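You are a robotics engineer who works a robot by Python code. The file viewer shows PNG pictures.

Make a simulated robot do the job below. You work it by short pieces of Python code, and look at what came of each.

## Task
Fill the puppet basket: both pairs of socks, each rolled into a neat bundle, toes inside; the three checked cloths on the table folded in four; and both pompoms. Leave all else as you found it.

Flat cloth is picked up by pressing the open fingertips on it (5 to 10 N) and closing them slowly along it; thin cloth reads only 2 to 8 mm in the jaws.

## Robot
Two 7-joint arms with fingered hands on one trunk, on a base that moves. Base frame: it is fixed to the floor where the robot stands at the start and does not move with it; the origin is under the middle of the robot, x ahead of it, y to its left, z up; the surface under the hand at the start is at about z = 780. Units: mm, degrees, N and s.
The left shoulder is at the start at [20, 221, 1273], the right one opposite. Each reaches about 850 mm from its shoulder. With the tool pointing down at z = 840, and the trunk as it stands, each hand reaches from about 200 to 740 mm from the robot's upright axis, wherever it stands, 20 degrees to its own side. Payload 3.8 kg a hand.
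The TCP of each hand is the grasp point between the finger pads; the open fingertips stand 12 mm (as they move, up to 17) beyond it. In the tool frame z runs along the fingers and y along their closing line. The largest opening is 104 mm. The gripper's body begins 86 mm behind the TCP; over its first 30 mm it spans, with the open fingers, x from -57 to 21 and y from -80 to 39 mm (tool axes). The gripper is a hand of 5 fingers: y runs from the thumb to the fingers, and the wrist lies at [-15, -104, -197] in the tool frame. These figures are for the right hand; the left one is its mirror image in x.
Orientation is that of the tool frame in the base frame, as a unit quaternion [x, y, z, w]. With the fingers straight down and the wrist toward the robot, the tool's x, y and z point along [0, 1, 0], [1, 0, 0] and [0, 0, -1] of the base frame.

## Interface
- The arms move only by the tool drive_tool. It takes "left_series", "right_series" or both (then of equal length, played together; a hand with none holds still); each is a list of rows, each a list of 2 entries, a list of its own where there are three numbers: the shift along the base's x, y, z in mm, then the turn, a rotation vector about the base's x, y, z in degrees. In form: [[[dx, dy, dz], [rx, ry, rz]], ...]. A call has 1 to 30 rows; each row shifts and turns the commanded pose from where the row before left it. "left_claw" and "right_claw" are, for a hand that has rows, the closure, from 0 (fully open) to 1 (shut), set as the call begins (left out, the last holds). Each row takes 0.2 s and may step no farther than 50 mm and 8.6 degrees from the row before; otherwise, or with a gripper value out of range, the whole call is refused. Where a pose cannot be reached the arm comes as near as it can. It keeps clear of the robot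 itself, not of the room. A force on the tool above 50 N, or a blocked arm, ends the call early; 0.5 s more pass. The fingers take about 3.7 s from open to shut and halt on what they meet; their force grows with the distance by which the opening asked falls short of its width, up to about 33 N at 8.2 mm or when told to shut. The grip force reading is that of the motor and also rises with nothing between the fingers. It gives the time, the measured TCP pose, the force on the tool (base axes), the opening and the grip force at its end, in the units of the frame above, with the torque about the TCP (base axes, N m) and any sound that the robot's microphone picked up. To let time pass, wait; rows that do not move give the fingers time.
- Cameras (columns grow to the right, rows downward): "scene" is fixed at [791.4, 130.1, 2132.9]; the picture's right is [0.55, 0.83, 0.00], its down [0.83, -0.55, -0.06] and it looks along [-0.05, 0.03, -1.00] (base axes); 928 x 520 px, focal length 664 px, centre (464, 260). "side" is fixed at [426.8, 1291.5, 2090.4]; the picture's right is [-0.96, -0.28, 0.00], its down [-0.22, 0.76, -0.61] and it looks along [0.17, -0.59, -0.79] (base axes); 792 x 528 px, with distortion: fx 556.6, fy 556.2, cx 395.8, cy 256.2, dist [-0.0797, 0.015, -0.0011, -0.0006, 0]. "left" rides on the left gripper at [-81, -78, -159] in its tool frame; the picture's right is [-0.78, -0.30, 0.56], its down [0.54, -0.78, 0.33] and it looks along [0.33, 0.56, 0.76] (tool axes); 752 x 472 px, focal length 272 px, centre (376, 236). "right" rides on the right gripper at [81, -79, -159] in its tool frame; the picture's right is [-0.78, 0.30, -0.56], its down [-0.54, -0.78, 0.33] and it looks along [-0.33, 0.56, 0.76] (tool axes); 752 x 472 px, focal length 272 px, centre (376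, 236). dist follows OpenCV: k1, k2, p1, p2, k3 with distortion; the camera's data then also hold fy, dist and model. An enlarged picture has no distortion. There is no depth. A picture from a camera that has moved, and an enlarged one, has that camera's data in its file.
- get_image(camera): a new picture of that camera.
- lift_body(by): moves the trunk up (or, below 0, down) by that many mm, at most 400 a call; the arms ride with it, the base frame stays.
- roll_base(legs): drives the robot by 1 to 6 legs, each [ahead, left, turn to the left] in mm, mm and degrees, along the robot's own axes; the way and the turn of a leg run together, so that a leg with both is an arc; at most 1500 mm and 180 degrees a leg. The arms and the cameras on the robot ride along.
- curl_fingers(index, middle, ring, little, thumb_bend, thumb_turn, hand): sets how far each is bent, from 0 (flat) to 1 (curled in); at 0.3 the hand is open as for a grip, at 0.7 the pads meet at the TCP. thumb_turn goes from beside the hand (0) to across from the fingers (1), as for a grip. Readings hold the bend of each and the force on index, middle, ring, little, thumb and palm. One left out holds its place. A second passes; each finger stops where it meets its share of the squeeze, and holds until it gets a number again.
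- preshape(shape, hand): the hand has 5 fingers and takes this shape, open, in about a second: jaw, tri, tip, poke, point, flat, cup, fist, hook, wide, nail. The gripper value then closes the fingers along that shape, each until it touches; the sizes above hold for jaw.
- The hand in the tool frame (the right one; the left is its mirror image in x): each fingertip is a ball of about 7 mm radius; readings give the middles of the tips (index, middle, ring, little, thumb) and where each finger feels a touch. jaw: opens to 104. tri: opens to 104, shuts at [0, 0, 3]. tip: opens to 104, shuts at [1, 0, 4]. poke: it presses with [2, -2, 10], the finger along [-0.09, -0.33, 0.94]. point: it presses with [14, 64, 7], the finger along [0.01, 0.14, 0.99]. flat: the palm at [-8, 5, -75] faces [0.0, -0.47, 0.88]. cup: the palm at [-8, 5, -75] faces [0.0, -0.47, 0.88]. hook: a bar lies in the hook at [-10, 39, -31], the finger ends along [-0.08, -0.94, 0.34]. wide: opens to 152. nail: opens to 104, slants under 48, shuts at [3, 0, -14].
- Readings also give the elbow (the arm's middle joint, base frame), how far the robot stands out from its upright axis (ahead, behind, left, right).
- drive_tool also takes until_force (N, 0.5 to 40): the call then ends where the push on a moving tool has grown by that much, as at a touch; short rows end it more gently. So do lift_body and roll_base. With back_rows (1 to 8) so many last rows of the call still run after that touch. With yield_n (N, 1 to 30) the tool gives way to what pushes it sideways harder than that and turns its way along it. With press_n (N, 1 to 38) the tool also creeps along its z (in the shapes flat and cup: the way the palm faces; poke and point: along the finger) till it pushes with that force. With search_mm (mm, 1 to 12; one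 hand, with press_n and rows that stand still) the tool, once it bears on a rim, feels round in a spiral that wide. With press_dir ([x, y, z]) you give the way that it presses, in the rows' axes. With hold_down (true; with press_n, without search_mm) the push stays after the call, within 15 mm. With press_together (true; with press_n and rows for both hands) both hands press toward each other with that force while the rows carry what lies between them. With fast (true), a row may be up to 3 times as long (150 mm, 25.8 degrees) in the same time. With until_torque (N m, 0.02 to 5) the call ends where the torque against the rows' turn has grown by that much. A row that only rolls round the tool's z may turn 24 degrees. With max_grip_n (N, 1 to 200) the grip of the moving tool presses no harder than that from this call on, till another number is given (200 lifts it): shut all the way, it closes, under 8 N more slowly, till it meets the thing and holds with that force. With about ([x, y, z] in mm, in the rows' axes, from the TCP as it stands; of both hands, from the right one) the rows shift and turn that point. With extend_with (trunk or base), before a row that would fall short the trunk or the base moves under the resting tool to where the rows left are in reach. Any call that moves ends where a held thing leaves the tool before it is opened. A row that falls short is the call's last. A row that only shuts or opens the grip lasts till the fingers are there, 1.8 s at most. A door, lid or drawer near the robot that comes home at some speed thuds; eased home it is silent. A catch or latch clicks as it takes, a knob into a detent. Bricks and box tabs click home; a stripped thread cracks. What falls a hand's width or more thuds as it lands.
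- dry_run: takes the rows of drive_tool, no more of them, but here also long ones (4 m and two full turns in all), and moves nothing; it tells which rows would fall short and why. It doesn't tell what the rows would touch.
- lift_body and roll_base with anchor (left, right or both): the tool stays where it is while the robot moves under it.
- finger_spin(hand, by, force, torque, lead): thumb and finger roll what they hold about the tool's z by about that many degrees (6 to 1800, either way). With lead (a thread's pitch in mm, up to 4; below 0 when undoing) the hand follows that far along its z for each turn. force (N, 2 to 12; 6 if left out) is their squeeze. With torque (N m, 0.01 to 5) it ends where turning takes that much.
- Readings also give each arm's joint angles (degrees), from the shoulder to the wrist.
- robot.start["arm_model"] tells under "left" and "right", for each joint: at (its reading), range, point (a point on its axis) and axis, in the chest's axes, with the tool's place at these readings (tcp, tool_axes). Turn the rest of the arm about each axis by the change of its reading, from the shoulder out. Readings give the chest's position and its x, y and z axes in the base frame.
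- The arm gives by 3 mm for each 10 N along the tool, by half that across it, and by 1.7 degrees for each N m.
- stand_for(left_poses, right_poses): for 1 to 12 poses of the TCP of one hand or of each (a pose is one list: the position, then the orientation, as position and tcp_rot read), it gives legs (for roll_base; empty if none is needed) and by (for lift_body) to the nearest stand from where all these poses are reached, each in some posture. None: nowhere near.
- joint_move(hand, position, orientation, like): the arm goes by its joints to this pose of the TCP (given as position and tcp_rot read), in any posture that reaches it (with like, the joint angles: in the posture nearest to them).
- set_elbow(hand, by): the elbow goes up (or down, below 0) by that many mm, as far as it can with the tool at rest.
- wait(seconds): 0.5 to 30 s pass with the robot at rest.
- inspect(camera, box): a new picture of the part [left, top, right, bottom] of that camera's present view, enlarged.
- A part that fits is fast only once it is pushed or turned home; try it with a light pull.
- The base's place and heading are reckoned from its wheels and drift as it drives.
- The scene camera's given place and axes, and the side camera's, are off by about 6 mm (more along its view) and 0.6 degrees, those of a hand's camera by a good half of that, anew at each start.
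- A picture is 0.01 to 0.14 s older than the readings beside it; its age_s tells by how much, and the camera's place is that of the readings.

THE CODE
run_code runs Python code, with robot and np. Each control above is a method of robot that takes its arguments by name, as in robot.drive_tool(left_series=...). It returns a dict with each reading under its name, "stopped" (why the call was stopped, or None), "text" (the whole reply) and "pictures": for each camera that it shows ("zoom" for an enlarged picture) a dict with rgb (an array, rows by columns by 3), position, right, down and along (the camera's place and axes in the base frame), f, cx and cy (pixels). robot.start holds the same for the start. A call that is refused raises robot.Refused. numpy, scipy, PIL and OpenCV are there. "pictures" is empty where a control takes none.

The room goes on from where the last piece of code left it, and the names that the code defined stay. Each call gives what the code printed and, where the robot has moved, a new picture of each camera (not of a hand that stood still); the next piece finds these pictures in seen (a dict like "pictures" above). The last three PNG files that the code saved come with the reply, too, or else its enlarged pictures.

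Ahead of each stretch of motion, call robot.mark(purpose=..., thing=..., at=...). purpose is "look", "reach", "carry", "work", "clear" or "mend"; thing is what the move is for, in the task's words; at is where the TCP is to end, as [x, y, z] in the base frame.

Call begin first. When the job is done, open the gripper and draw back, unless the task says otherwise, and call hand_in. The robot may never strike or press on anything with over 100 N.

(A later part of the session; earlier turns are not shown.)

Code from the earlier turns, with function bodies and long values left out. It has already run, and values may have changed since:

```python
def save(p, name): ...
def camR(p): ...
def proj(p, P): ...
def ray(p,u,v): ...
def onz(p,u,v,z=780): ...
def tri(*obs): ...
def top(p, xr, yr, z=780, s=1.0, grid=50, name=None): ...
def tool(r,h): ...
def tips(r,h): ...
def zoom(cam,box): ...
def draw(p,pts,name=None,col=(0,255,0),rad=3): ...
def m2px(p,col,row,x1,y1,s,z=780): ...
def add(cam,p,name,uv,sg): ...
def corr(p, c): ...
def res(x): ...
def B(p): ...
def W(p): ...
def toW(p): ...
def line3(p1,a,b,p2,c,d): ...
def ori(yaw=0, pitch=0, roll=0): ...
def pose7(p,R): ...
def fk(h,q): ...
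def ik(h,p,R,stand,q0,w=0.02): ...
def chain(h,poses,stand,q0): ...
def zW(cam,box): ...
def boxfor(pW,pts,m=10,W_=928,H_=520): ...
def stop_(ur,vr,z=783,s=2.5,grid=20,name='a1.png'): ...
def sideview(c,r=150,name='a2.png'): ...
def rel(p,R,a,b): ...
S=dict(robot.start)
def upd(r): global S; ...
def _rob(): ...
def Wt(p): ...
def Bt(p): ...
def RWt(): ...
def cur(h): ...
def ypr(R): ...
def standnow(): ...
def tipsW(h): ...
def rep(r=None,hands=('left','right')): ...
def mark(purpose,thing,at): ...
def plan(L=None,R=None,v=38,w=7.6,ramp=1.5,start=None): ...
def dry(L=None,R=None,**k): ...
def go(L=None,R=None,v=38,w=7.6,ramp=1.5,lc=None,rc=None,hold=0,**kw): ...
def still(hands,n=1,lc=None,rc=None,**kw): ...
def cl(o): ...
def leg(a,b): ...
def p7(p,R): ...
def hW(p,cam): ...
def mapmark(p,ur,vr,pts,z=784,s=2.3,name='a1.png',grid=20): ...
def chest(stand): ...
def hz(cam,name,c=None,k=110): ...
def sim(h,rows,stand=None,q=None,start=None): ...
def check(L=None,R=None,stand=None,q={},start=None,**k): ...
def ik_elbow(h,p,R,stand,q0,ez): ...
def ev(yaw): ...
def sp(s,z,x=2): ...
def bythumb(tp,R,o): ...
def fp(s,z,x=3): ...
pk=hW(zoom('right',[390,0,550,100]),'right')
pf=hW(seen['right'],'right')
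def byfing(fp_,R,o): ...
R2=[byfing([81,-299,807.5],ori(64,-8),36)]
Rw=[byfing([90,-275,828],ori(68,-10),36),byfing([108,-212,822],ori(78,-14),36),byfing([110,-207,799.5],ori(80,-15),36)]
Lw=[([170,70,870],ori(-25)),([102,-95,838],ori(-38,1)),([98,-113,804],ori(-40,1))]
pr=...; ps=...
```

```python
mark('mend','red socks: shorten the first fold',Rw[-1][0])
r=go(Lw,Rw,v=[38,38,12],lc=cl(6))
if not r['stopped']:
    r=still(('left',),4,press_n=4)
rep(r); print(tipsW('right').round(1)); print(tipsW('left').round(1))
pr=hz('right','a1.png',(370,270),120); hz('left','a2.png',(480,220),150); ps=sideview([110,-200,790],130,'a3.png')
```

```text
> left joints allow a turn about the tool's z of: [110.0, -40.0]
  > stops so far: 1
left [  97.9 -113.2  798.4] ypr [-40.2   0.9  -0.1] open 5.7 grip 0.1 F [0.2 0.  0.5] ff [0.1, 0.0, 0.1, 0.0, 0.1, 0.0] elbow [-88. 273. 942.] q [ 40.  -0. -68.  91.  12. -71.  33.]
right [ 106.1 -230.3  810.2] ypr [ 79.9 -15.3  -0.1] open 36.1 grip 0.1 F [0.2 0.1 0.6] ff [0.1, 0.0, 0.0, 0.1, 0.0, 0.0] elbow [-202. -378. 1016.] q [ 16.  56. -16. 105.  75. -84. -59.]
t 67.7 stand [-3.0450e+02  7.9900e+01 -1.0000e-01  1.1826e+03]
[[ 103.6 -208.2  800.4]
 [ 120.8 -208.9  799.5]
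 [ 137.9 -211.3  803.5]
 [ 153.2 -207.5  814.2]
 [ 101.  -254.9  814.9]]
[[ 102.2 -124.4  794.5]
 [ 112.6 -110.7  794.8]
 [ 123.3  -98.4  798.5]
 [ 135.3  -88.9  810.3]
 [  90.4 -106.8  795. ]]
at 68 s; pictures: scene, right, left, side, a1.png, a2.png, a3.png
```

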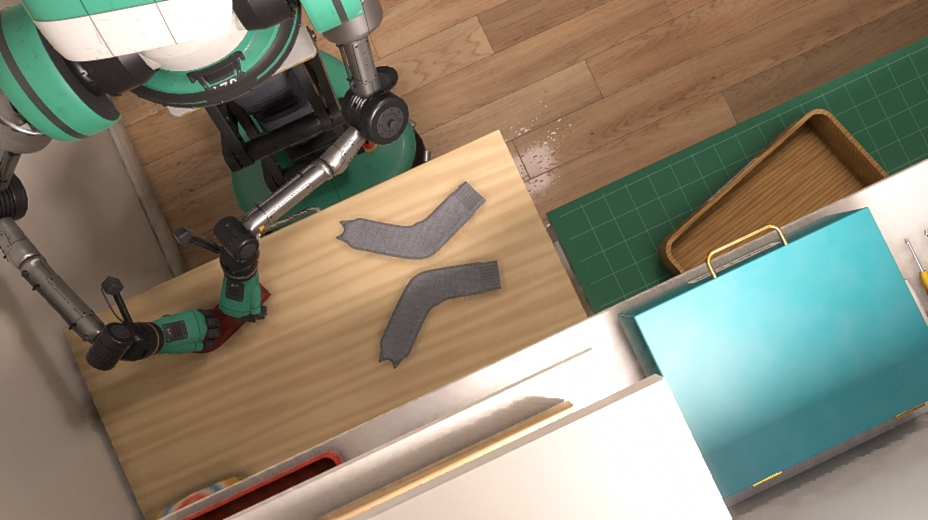

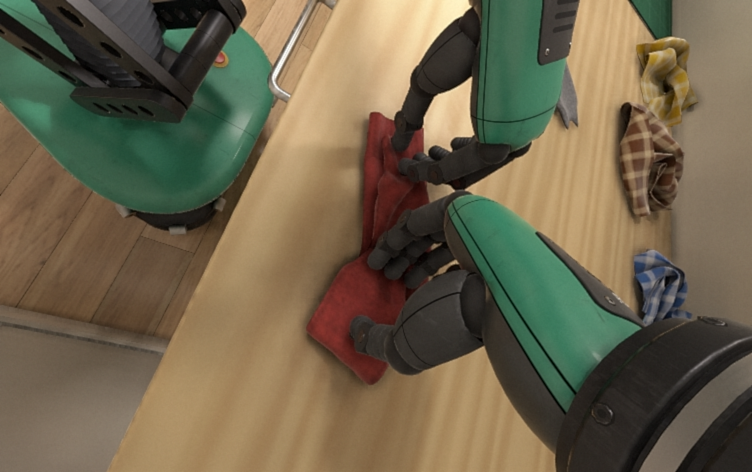

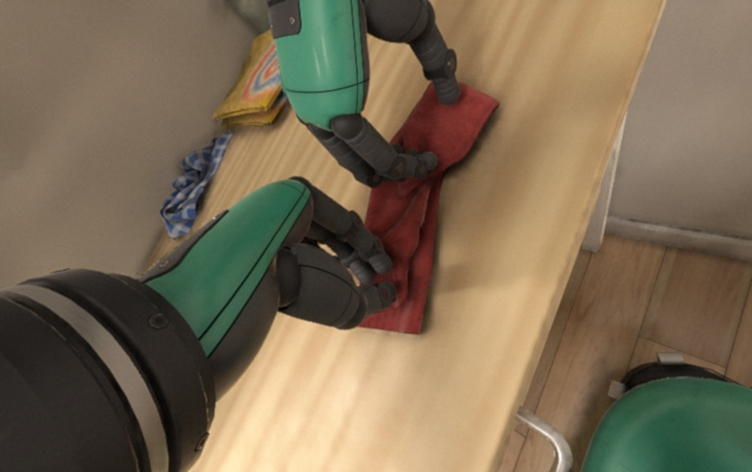

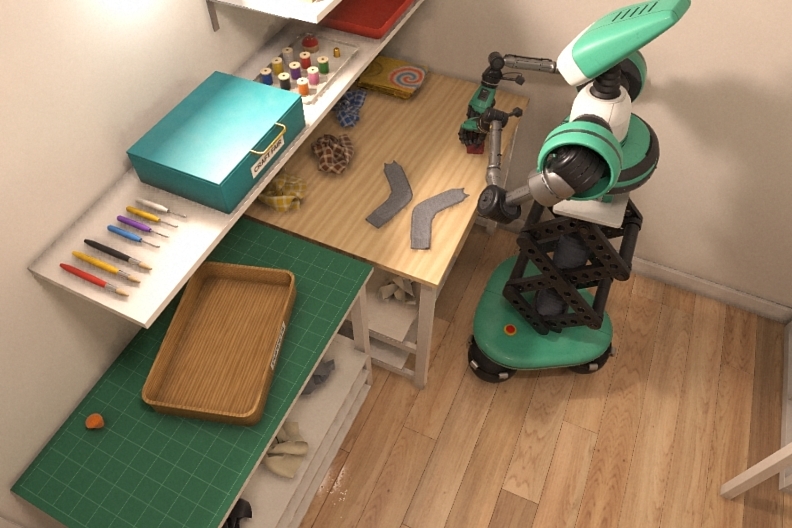

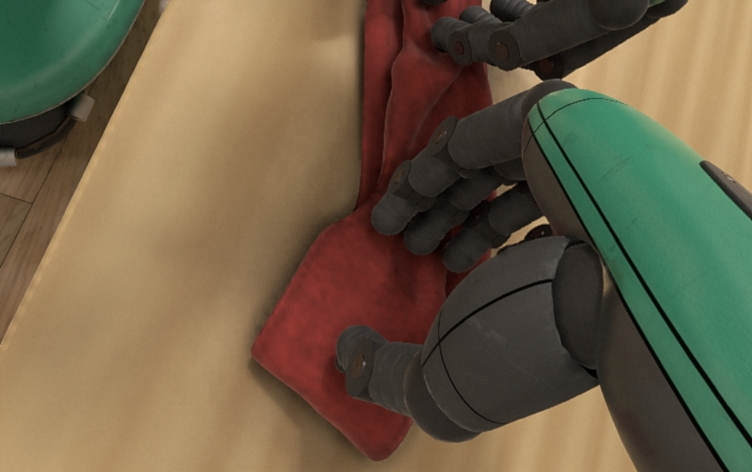

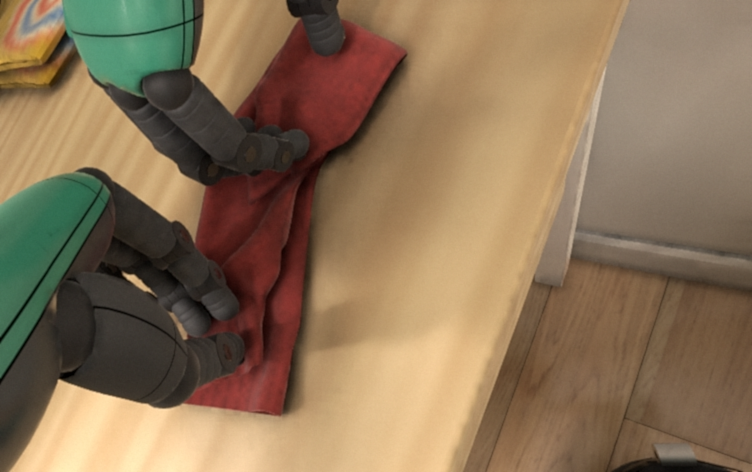

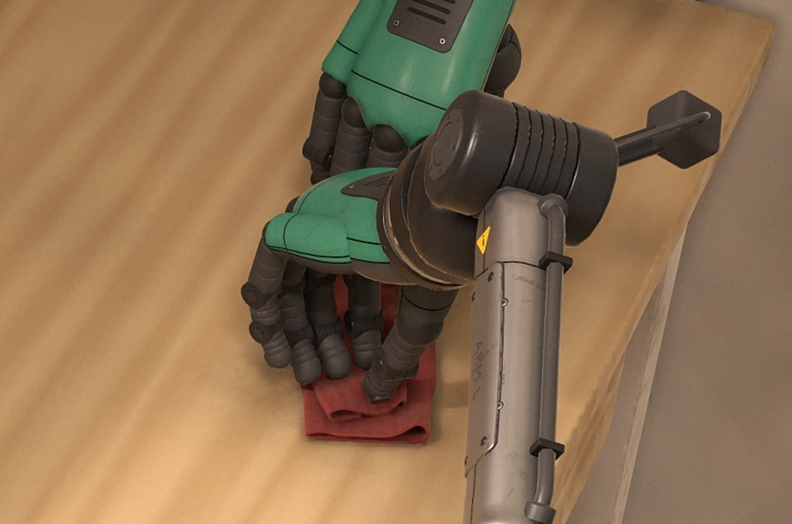

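```python
r=still(('left',),3,press_n=4); rep(r,('left',))
p,R=cur('left')
r=go([(p+[3,32,0],R)],None,v=8,press_n=4); rep(r)
pr=hz('right','a1.png',(370,270),120); hz('left','a2.png',(480,200),150)
```

```text
> left joints allow a turn about the tool's z of: [110.0, -40.0]
  > stops so far: 1
left [  98.3 -113.3  795.6] ypr [-40.3   0.9  -0.1] open 5.3 grip 0.0 F [0.  0.  2.9] ff [0.0, 0.0, 0.0, 0.0, 0.0, 0.0] elbow [-89. 273. 942.] q [ 40.  -0. -68.  91.  12. -71.  33.]
t 69.1 stand [-3.0450e+02  7.9900e+01 -1.0000e-01  1.1826e+03]
  > left joints allow a turn about the tool's z of: [120.0, -50.0]
  > stops so far: 1
left [101.5 -81.9 795.1] ypr [-40.3   1.2  -0.2] open 6.8 grip 0.0 F [ 0.5 -1.4  3.9] ff [0.1, 0.0, 0.0, 0.1, 0.1, 0.0] elbow [-93. 302. 937.] q [ 39.   5. -66.  96.  13. -71.  32.]
right [ 106.  -230.3  810.3] ypr [ 79.9 -15.3  -0.1] open 36.1 grip 0.1 F [-0.1 -0.   0.3] ff [0.0, 0.1, 0.0, 0.1, 0.1, 0.1] elbow [-202. -378. 1016.] q [ 16.  56. -16. 105.  75. -84. -59.]
t 70.8 stand [-3.0450e+02  7.9900e+01 -1.0000e-01  1.1826e+03]
at 71 s; pictures: scene, left, side, a1.png, a2.png
```

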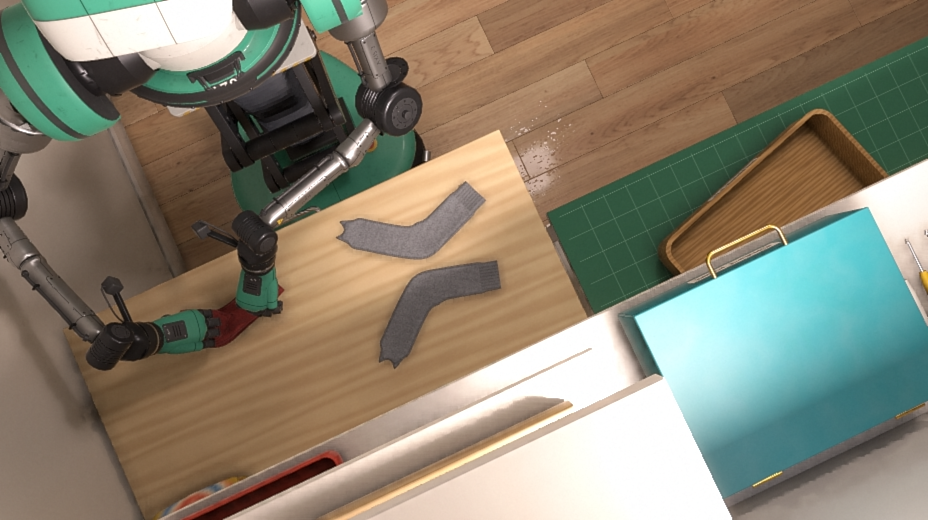

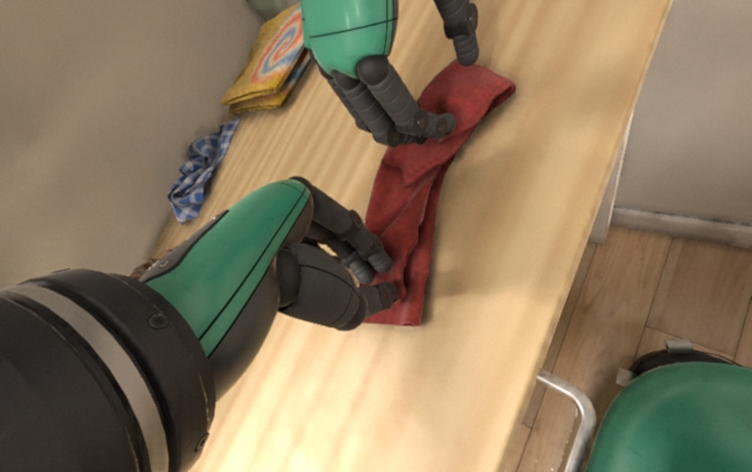

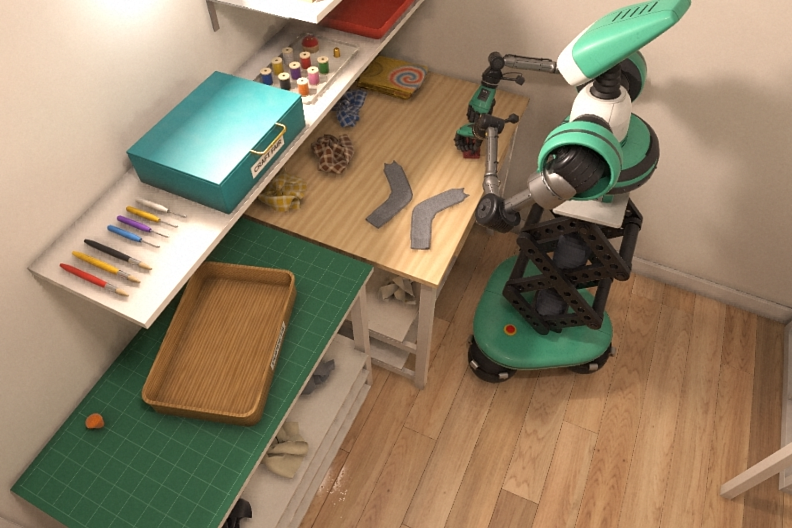

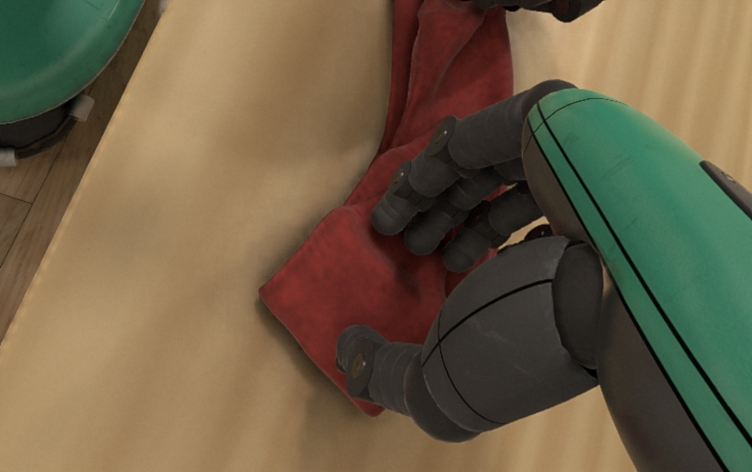

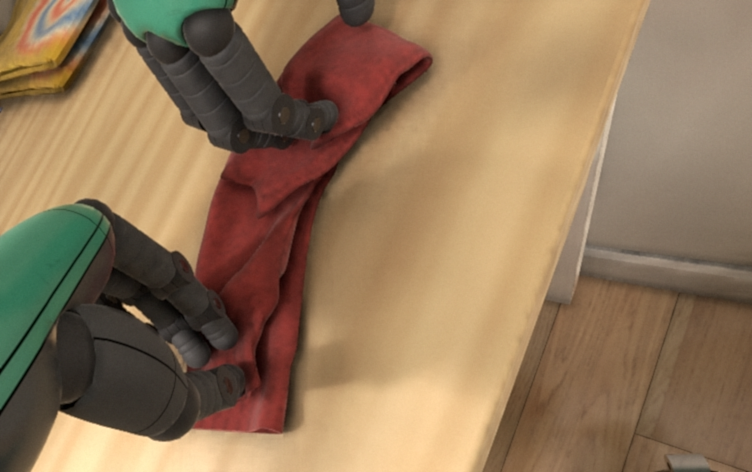

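```python
pl=hW(zoom('left',[340,30,620,330]),'left')
mapmark(pl,(50,190),(-290,-60),tipsW('right'),z=794,s=4.8,name='a1.png',grid=10)
pr=hW(zoom('right',[250,120,520,420]),'right')
mapmark(pr,(50,190),(-290,-60),tipsW('right'),z=794,s=4.8,name='a2.png',grid=10)
stop_((50,190),(-290,-40),z=792,s=4.2,grid=10,name='a3.png');
```

```text
at 71 s; pictures: a1.png, a2.png, a3.png
```

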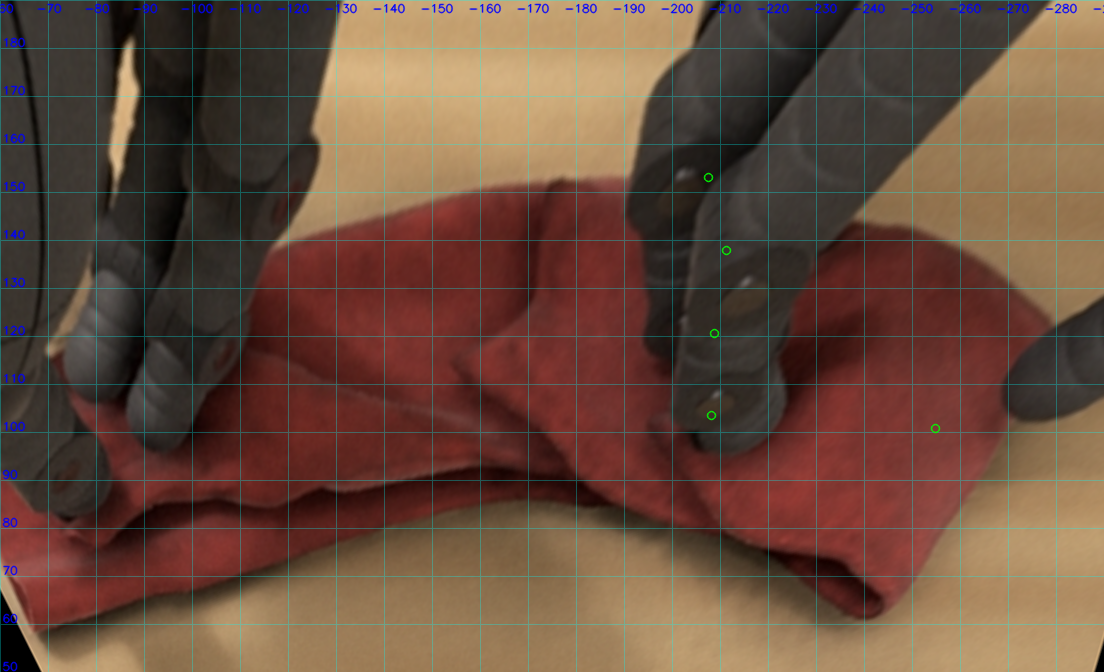

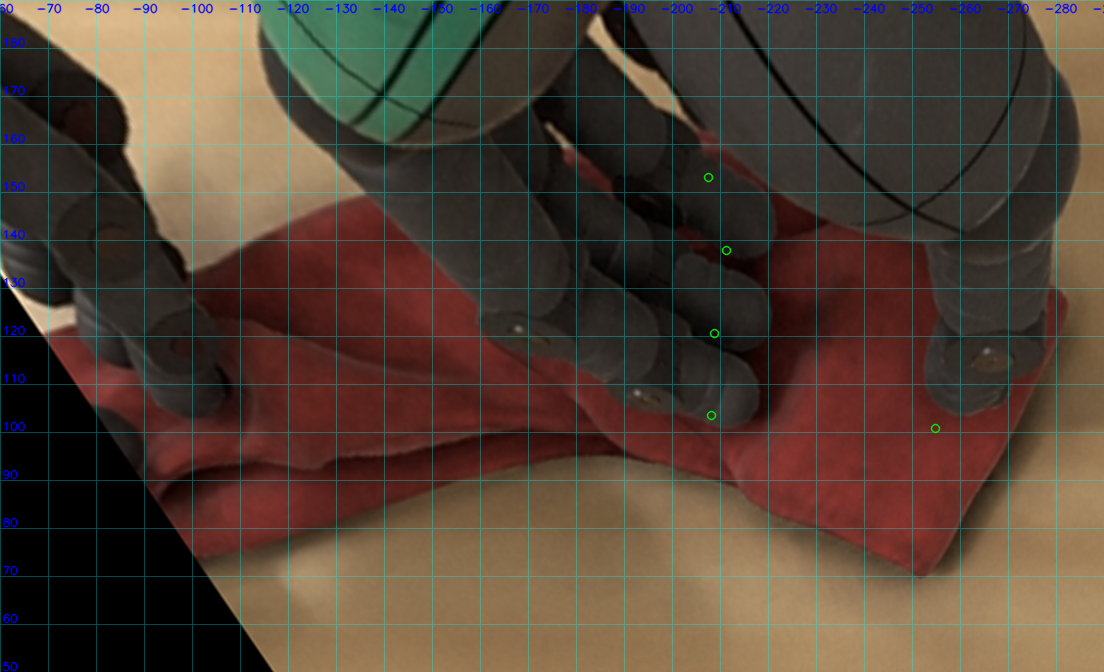

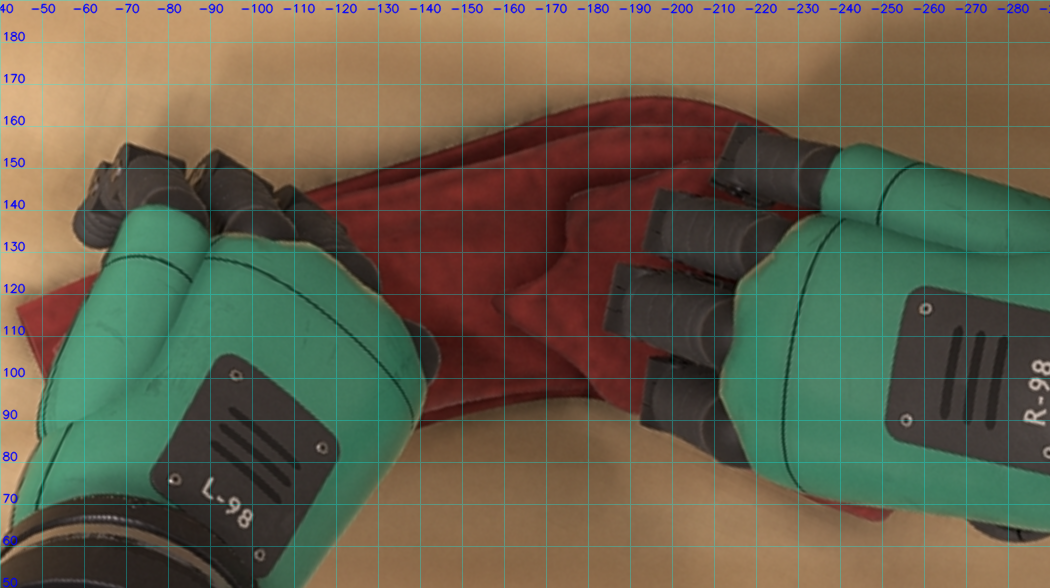

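```python
Rw=[byfing([112,-204,816],ori(74,-13),42),byfing([120,-178,814],ori(66,-10),50),byfing([120,-177,797],ori(64,-9),50)]
R2=[byfing([103,-215,797.5],ori(64,-9),15)]
p,R=cur('left'); L2=[(p+[3,30,-0.3],R)]
if check(None,Rw+R2,v=12):
    r=go(None,Rw,v=[10,12,8],rc=cl(50)); rep(r,('right',)); print(tipsW('right').round(1))
    r=go(L2,R2,v=4.6,ramp=0.5,rc=cl(15)); rep(r); print(tipsW('right').round(1))
    pr=hz('right','a1.png',(370,270),120); hz('left','a2.png',(480,180),150); stop_((40,190),(-290,-10),z=792,s=3.8,grid=10,name='a3.png');
```

```text
right 9 rows err 0.0 0.0 elbow v min -384.0 z min 1005.0 wrist v min -299.0 z min 1015.0 cam z min 973.0  
   q min [  4.  54. -15. 106.  73. -83. -57.] max [ 16.  57.  -6. 110.  77. -73. -44.] end [  4.  57.  -6. 109.  76. -73. -47.]
  > right joints allow a turn about the tool's z of: [160.0, -160.0]
  > stops so far: 1
right [ 106.3 -205.2  805.7] ypr [64.2 -9.   0.2] open 49.4 grip 0.0 F [ 0.1 -0.1  0.2] ff [0.0, 0.0, 0.1, 0.0, 0.0, 0.1] elbow [-225. -376. 1007.] q [  8.  55. -10. 109.  74. -74. -44.]
t 73.0 stand [-3.0450e+02  7.9900e+01 -1.0000e-01  1.1826e+03]
[[ 114.7 -174.5  796.5]
 [ 129.9 -182.3  796.6]
 [ 144.8 -189.6  800. ]
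 [ 160.4 -192.4  812.2]
 [  91.2 -235.3  808.2]]
  > left joints allow a turn about the tool's z of: [140.0, -60.0]
  > right joints allow a turn about the tool's z of: [170.0, -160.0]
  > stops so far: 1
left [103.7 -53.  795.3] ypr [-40.3   1.2  -0.2] open 6.1 grip 0.1 F [ 0.1 -1.8  3.9] ff [0.1, 0.1, 0.0, 0.1, 0.1, 0.0] elbow [-97. 327. 935.] q [ 38.  10. -65. 101.  15. -70.  30.]
right [  96.3 -228.   804.7] ypr [63.9 -8.8 -0.2] open 7.2 grip 1.4 F [0.1 0.1 0.5] ff [0.0, 0.0, 0.0, 0.0, 0.0, 0.0] elbow [-241. -386. 1018.] q [  3.  58.  -6. 110.  77. -72. -47.]
t 75.1 stand [-3.0450e+02  7.9900e+01 -1.0000e-01  1.1824e+03]
[[  95.1 -217.2  800.2]
 [ 110.  -224.7  799.9]
 [ 123.1 -236.2  803.5]
 [ 138.4 -238.6  816.6]
 [  91.5 -235.2  803.7]]
at 76 s; pictures: scene, right, left, side, a1.png, a2.png, a3.png
```

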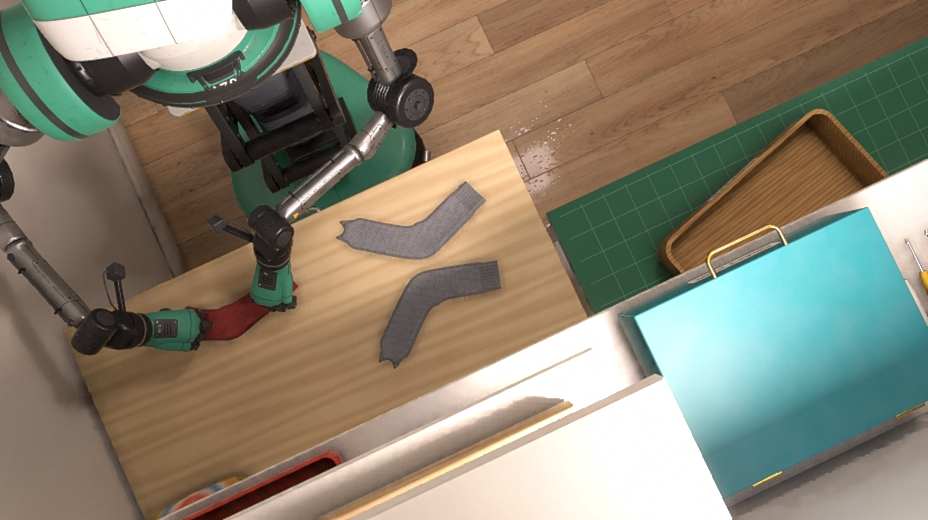

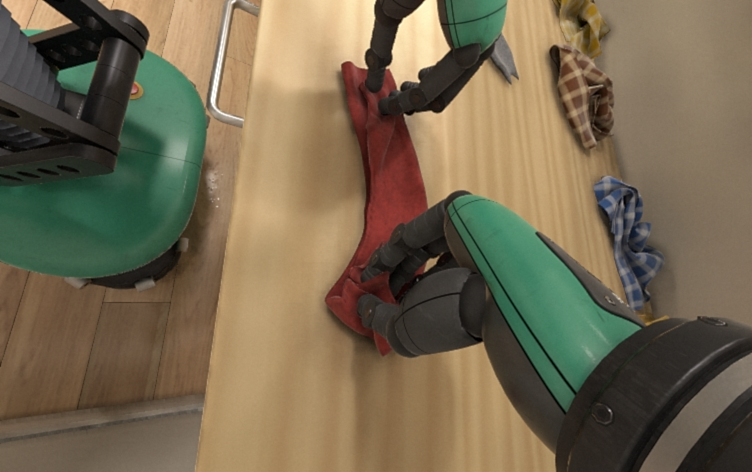

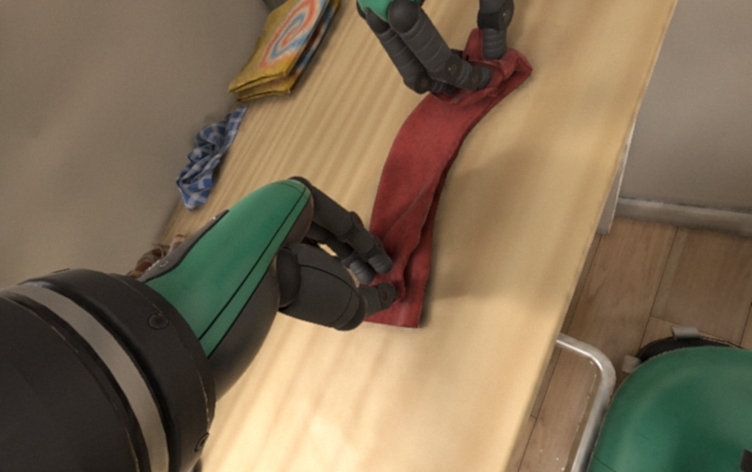

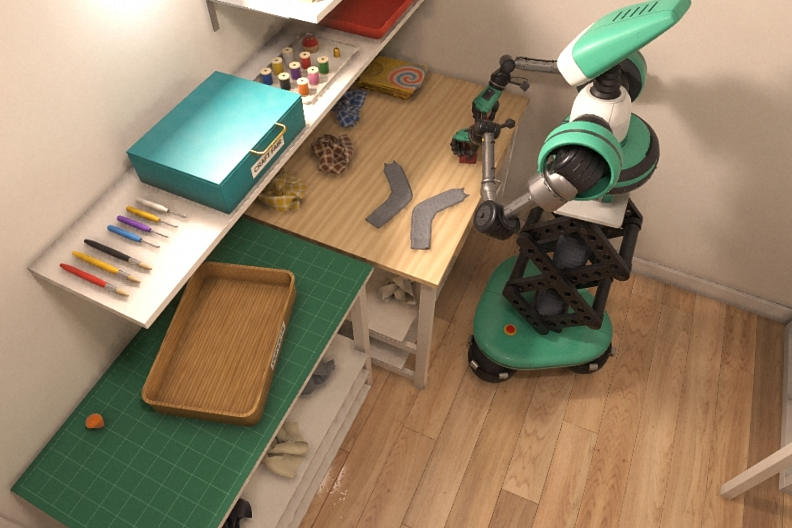

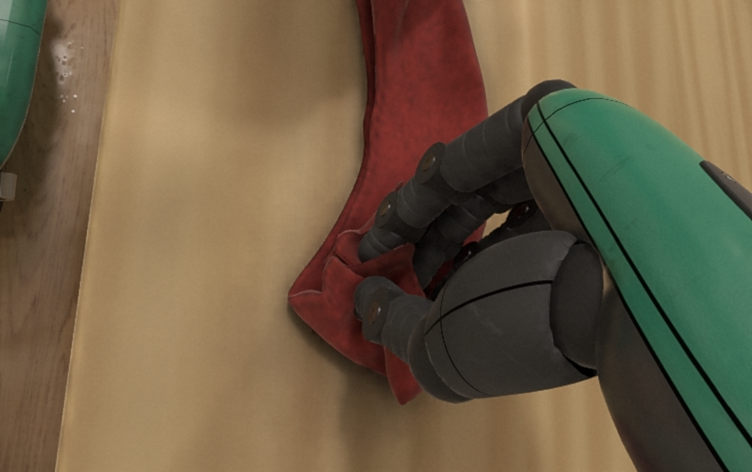

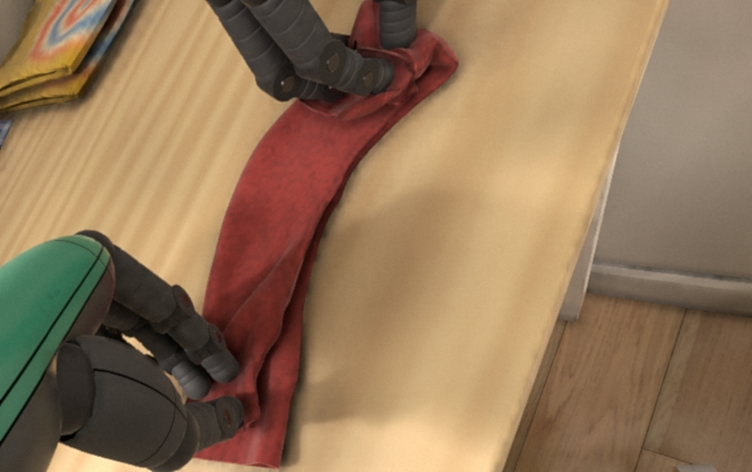

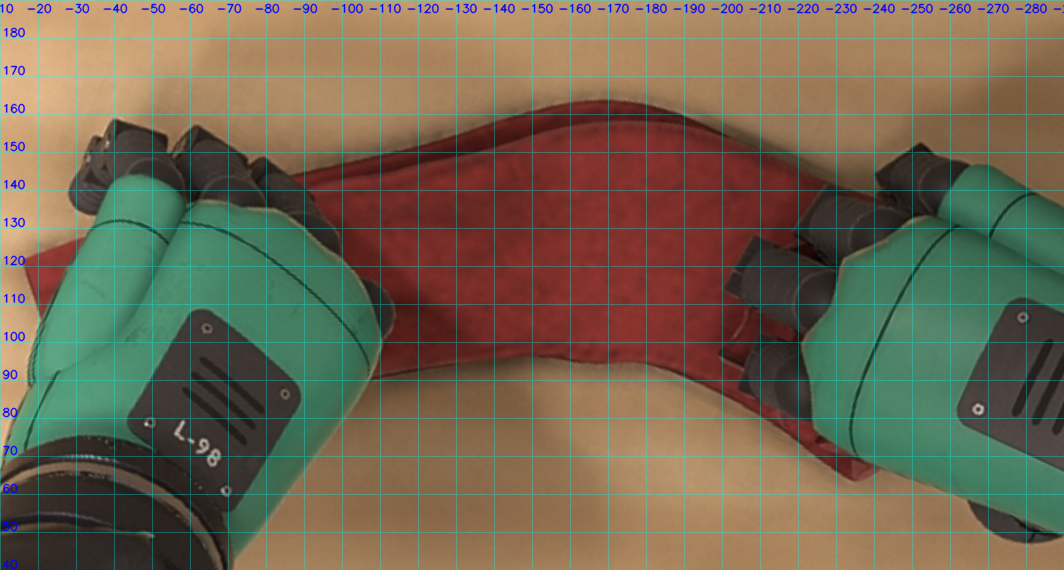

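```python
Rw=[([97,-226,822],ori(64,-25)),([104,-211,827],ori(68,-44)),([113,-188,818],ori(75,-47))]
if check(None,Rw,v=10,w=5):
    mark('work','roll the red socks',Rw[-1][0])
    r=still(('right',),3,rc=1); print(S['right_gripper_force'],S['right_opening'])
    r=go(None,Rw,v=9,w=5); rep(r); print(tipsW('right').round(1))
    pr=hz('right','a1.png',(370,270),110); hz('left','a2.png',(480,140),110); ps=sideview([110,-200,790],100,'a3.png')
```

```text
right 12 rows err 0.0 0.0 elbow v min -386.0 z min 993.0 wrist v min -295.0 z min 1020.0 cam z min 977.0  
   q min [   5.   41.  -43.  103.   45. -108.  -46.] max [ 39.  58.  -7. 111.  75. -74. -32.] end [  39.   41.  -43.  103.   45. -108.  -36.]
33.5 0.0
  > right joints allow a turn about the tool's z of: [70.0, -120.0]
  > stops so far: 1
left [103.6 -51.4 795. ] ypr [-40.3   0.9  -0.1] open 6.5 grip 0.1 F [ 0.1 -0.4  3.5] ff [0.0, 0.1, 0.0, 0.0, 0.1, 0.0] elbow [-98. 328. 935.] q [ 38.  10. -65. 101.  15. -71.  30.]
right [ 113.3 -187.5  817.9] ypr [ 74.8 -47.2  -0.3] open 0.0 grip 33.4 F [ 0.4 -0.5  0.2] ff [0.0, 0.2, 0.0, 0.0, 0.0, 0.0] elbow [-116. -317.  995.] q [  39.   41.  -43.  103.   46. -107.  -35.]
t 79.8 stand [-3.0450e+02  7.9900e+01 -1.0000e-01  1.1824e+03]
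[[ 108.3 -182.9  808.7]
 [ 125.7 -189.5  812.4]
 [ 140.1 -194.4  817.2]
 [ 158.1 -188.7  823.8]
 [ 112.3 -190.3  819.8]]
at 80 s; pictures: scene, right, side, a1.png, a2.png, a3.png
```

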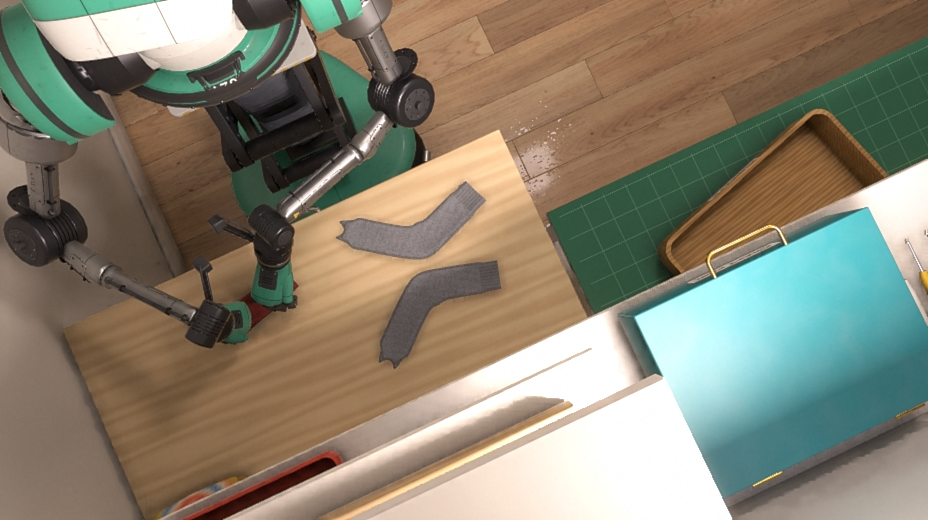

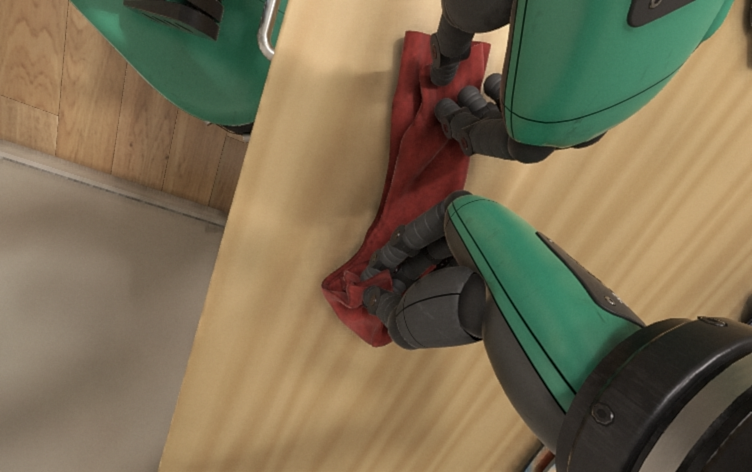

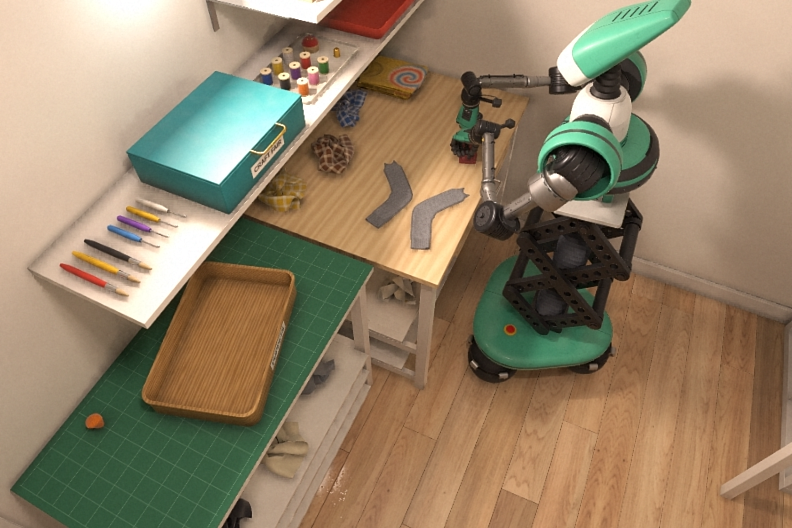

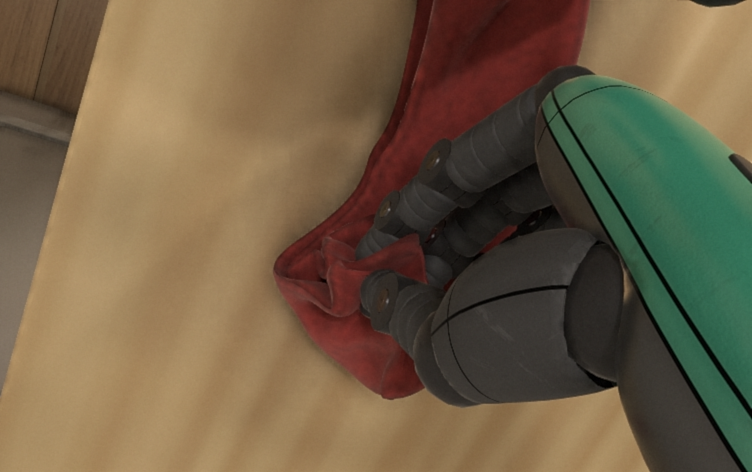

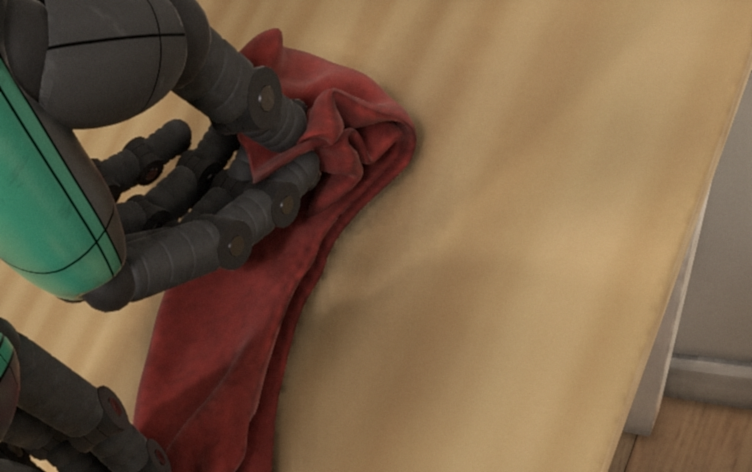

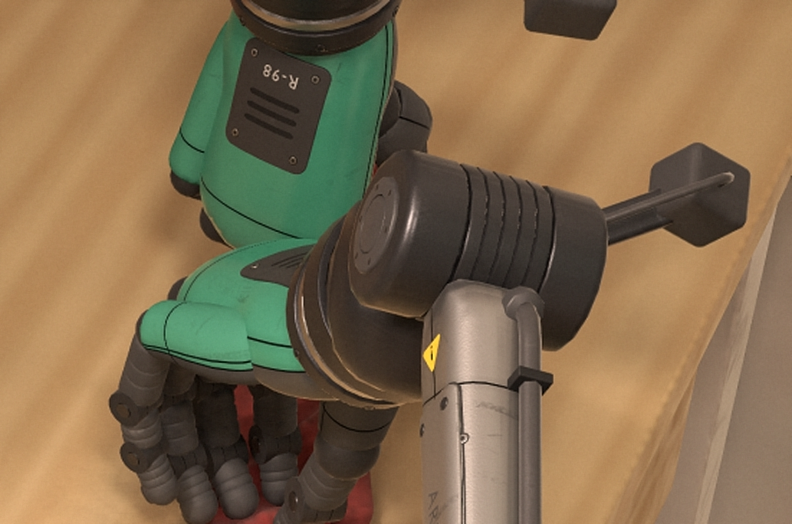

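```python
Rw=[bythumb([109,-197,816],ori(70,-26),10),bythumb([107,-202,808],ori(66,-4),24)]
if check(None,Rw,v=10,w=7):
    r=go(None,Rw,v=10,w=7,ramp=0.5,rc=cl(26)); rep(r,('right',)); print(tipsW('right').round(1))
    pr=hz('right','a1.png',(370,290),110); pl=hz('left','a2.png',(490,120),90)
    mapmark(pr,(40,170),(-270,-130),tipsW('right'),z=793,s=6,name='a3.png',grid=10)
```

```text
right 8 rows err 0.0 0.0 elbow v min -366.0 z min 993.0 wrist v min -273.0 z min 1014.0 cam z min 974.0  
   q min [   9.   42.  -42.  103.   47. -106.  -48.] max [ 38.  51. -10. 109.  75. -74. -35.] end [  9.  51. -10. 109.  75. -74. -48.]
  > right joints allow a turn about the tool's z of: [170.0, -150.0]
  > stops so far: 1
right [ 115.  -184.7  809.2] ypr [65.9 -3.9 -0.2] open 26.6 grip 0.0 F [-0.   0.3  0.4] ff [0.0, 0.1, 0.0, 0.0, 0.1, 0.0] elbow [-223. -372. 1002.] q [  9.  54. -11. 109.  77. -72. -47.]
t 84.5 stand [-3.0450e+02  7.9900e+01 -1.0000e-01  1.1824e+03]
[[ 117.4 -164.6  803.9]
 [ 132.8 -171.5  803.8]
 [ 149.4 -176.6  808.1]
 [ 163.7 -181.3  819.8]
 [ 107.2 -203.7  807.9]]
at 85 s; pictures: scene, right, side, a1.png, a2.png, a3.png
```

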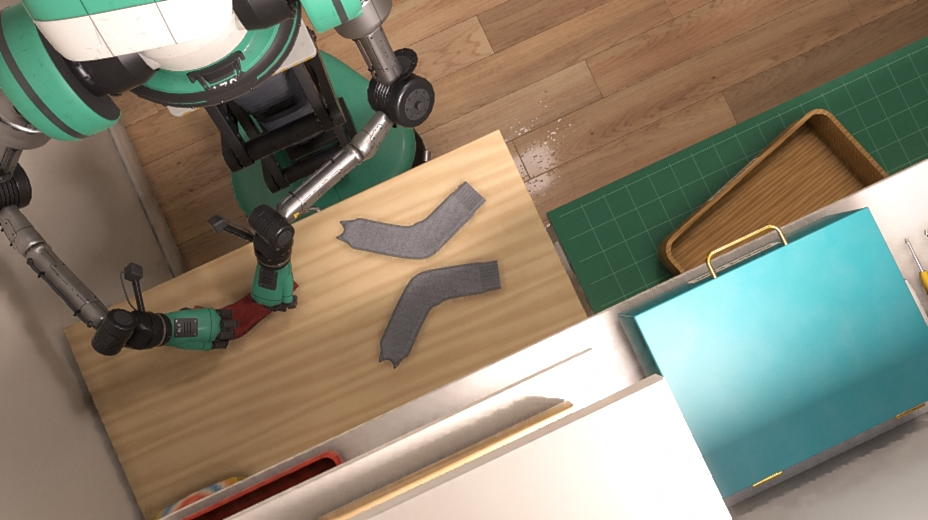

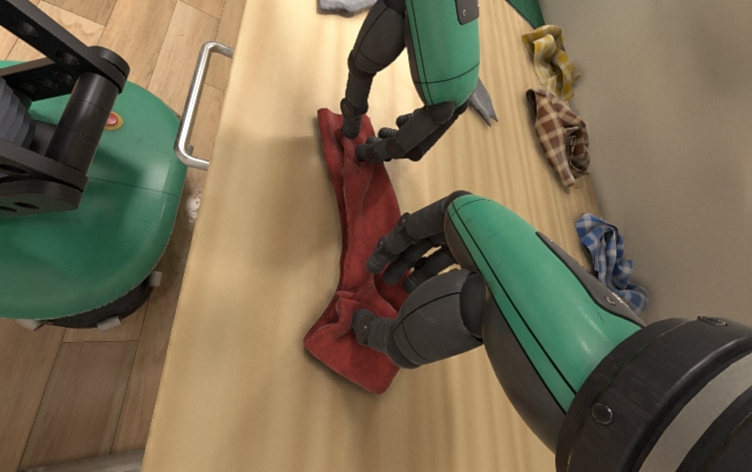

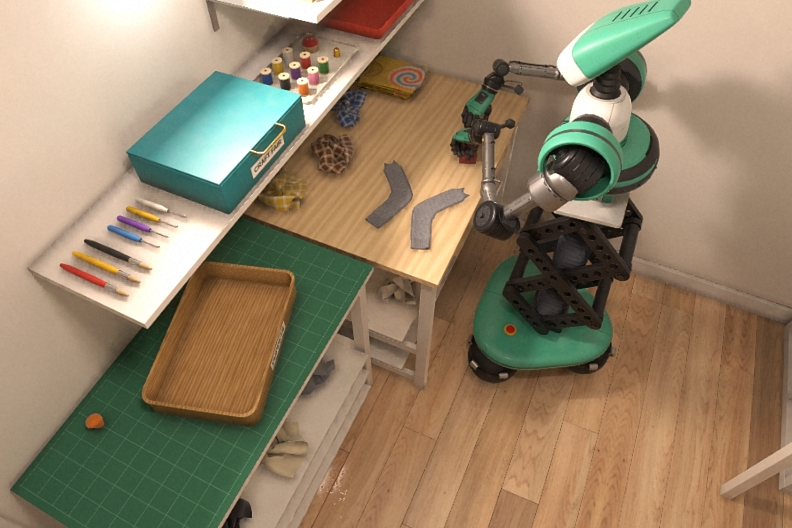

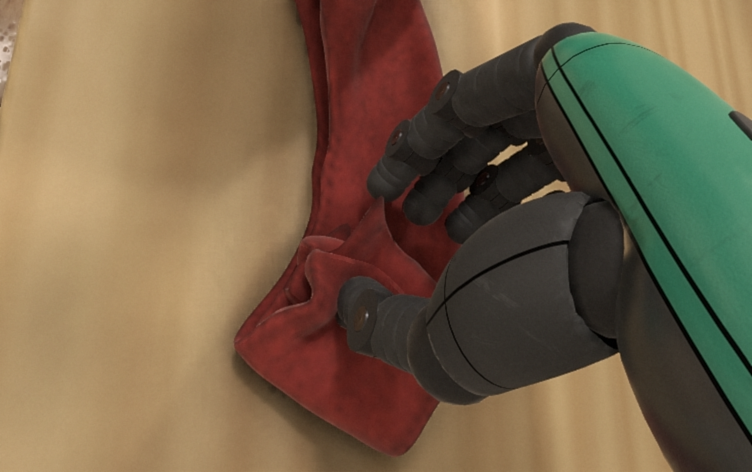

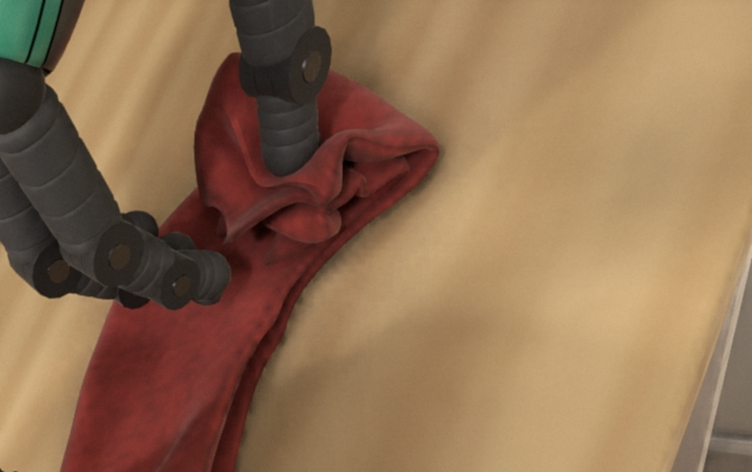

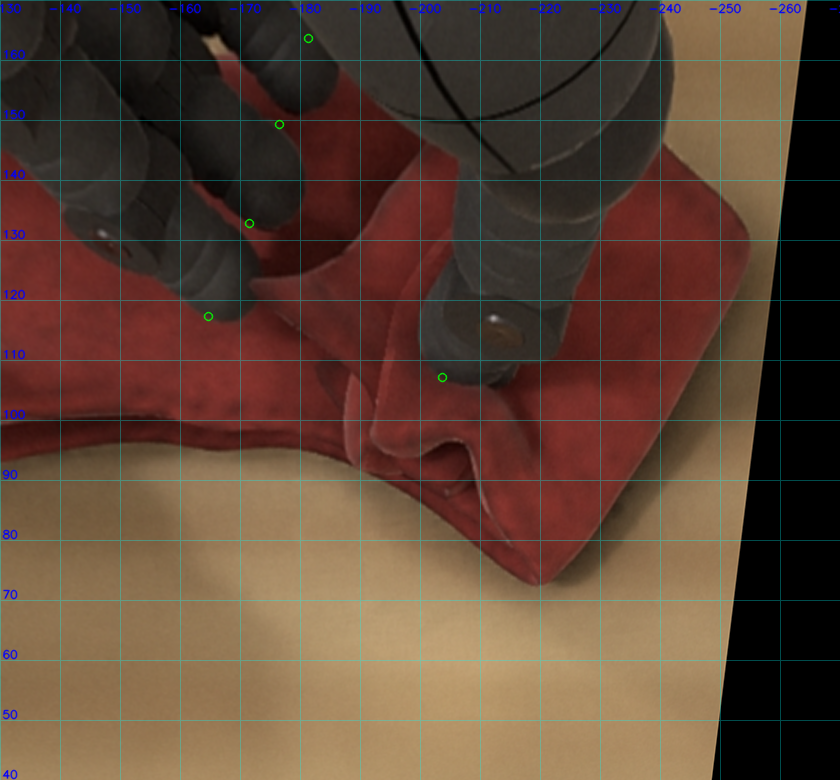

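```python
e,n_=ev(59); F=np.array([100,-237,0])
Rw=[bythumb(fp(27,824),ori(62,5),31),bythumb(fp(-8,816),ori(59,22),34),bythumb(fp(-11,790),ori(59,25),34)]
Rc=[bythumb(fp(10,790.5),ori(59,25),2)]
Rf=[([105,-216,819],ori(62,8)),([114,-197,834],ori(70,-14)),([123,-176,832],ori(79,-32)),([127,-162,821],ori(85,-42))]
if check(None,Rw+Rc+Rf,v=12):
    r=go(None,Rw,v=12,rc=cl(34)); rep(r,('right',)); print(tipsW('right').round(1))
    hz('left','a1.png',(490,120),90)
    r=go(None,Rc,v=1.2,ramp=0.5,rc=1,hold=2); rep(r,('right',)); print(tipsW('right').round(1))
    hz('right','a2.png',(370,290),110); hz('left','a3.png',(490,120),90)
```

```text
right 19 rows err 0.0 0.0 elbow v min -375.0 z min 960.0 wrist v min -386.0 z min 936.0 cam z min 912.0  
   q min [ -12.   39.  -42.   99.   47. -105.  -78.] max [ 39.  53.  16. 110. 102. -66. -43.] end [  39.   39.  -42.  103.   47. -105.  -44.]
  > right joints allow a turn about the tool's z of: [170.0, -130.0]
  > stops so far: 1
right [ 102.3 -226.2  803.5] ypr [59.2 24.8  0.2] open 33.4 grip 0.1 F [-0.2  0.8  0.3] ff [0.0, 0.0, 0.0, 0.0, 0.1, 0.0] elbow [-300. -341.  968.] q [-12.  42.  15. 100. 104. -66. -78.]
t 89.3 stand [-3.0450e+02  7.9900e+01 -1.0000e-01  1.1824e+03]
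[[ 108.9 -203.5  810.7]
 [ 124.1 -212.2  809.1]
 [ 138.2 -220.8  814.8]
 [ 149.1 -231.7  824.8]
 [  90.8 -244.   790.2]]
  > right joints allow a turn about the tool's z of: [170.0, -130.0]
  > stops so far: 1
right [ 105.9 -221.3  799.3] ypr [58.7 25.3  0.1] open 0.0 grip 32.3 F [-0.7 -0.1  3.9] ff [0.1, 0.1, 0.0, 0.0, 0.1, 0.0] elbow [-298. -337.  964.] q [-12.  41.  14.  99. 103. -65. -78.]
t 91.8 stand [-3.0450e+02  7.9900e+01 -1.0000e-01  1.1824e+03]
[[ 105.6 -211.   798.2]
 [ 117.9 -219.9  795.8]
 [ 130.1 -235.   798.8]
 [ 140.8 -246.5  811.4]
 [ 101.3 -225.3  792.6]]
at 92 s; pictures: scene, right, side, a1.png, a2.png, a3.png
```

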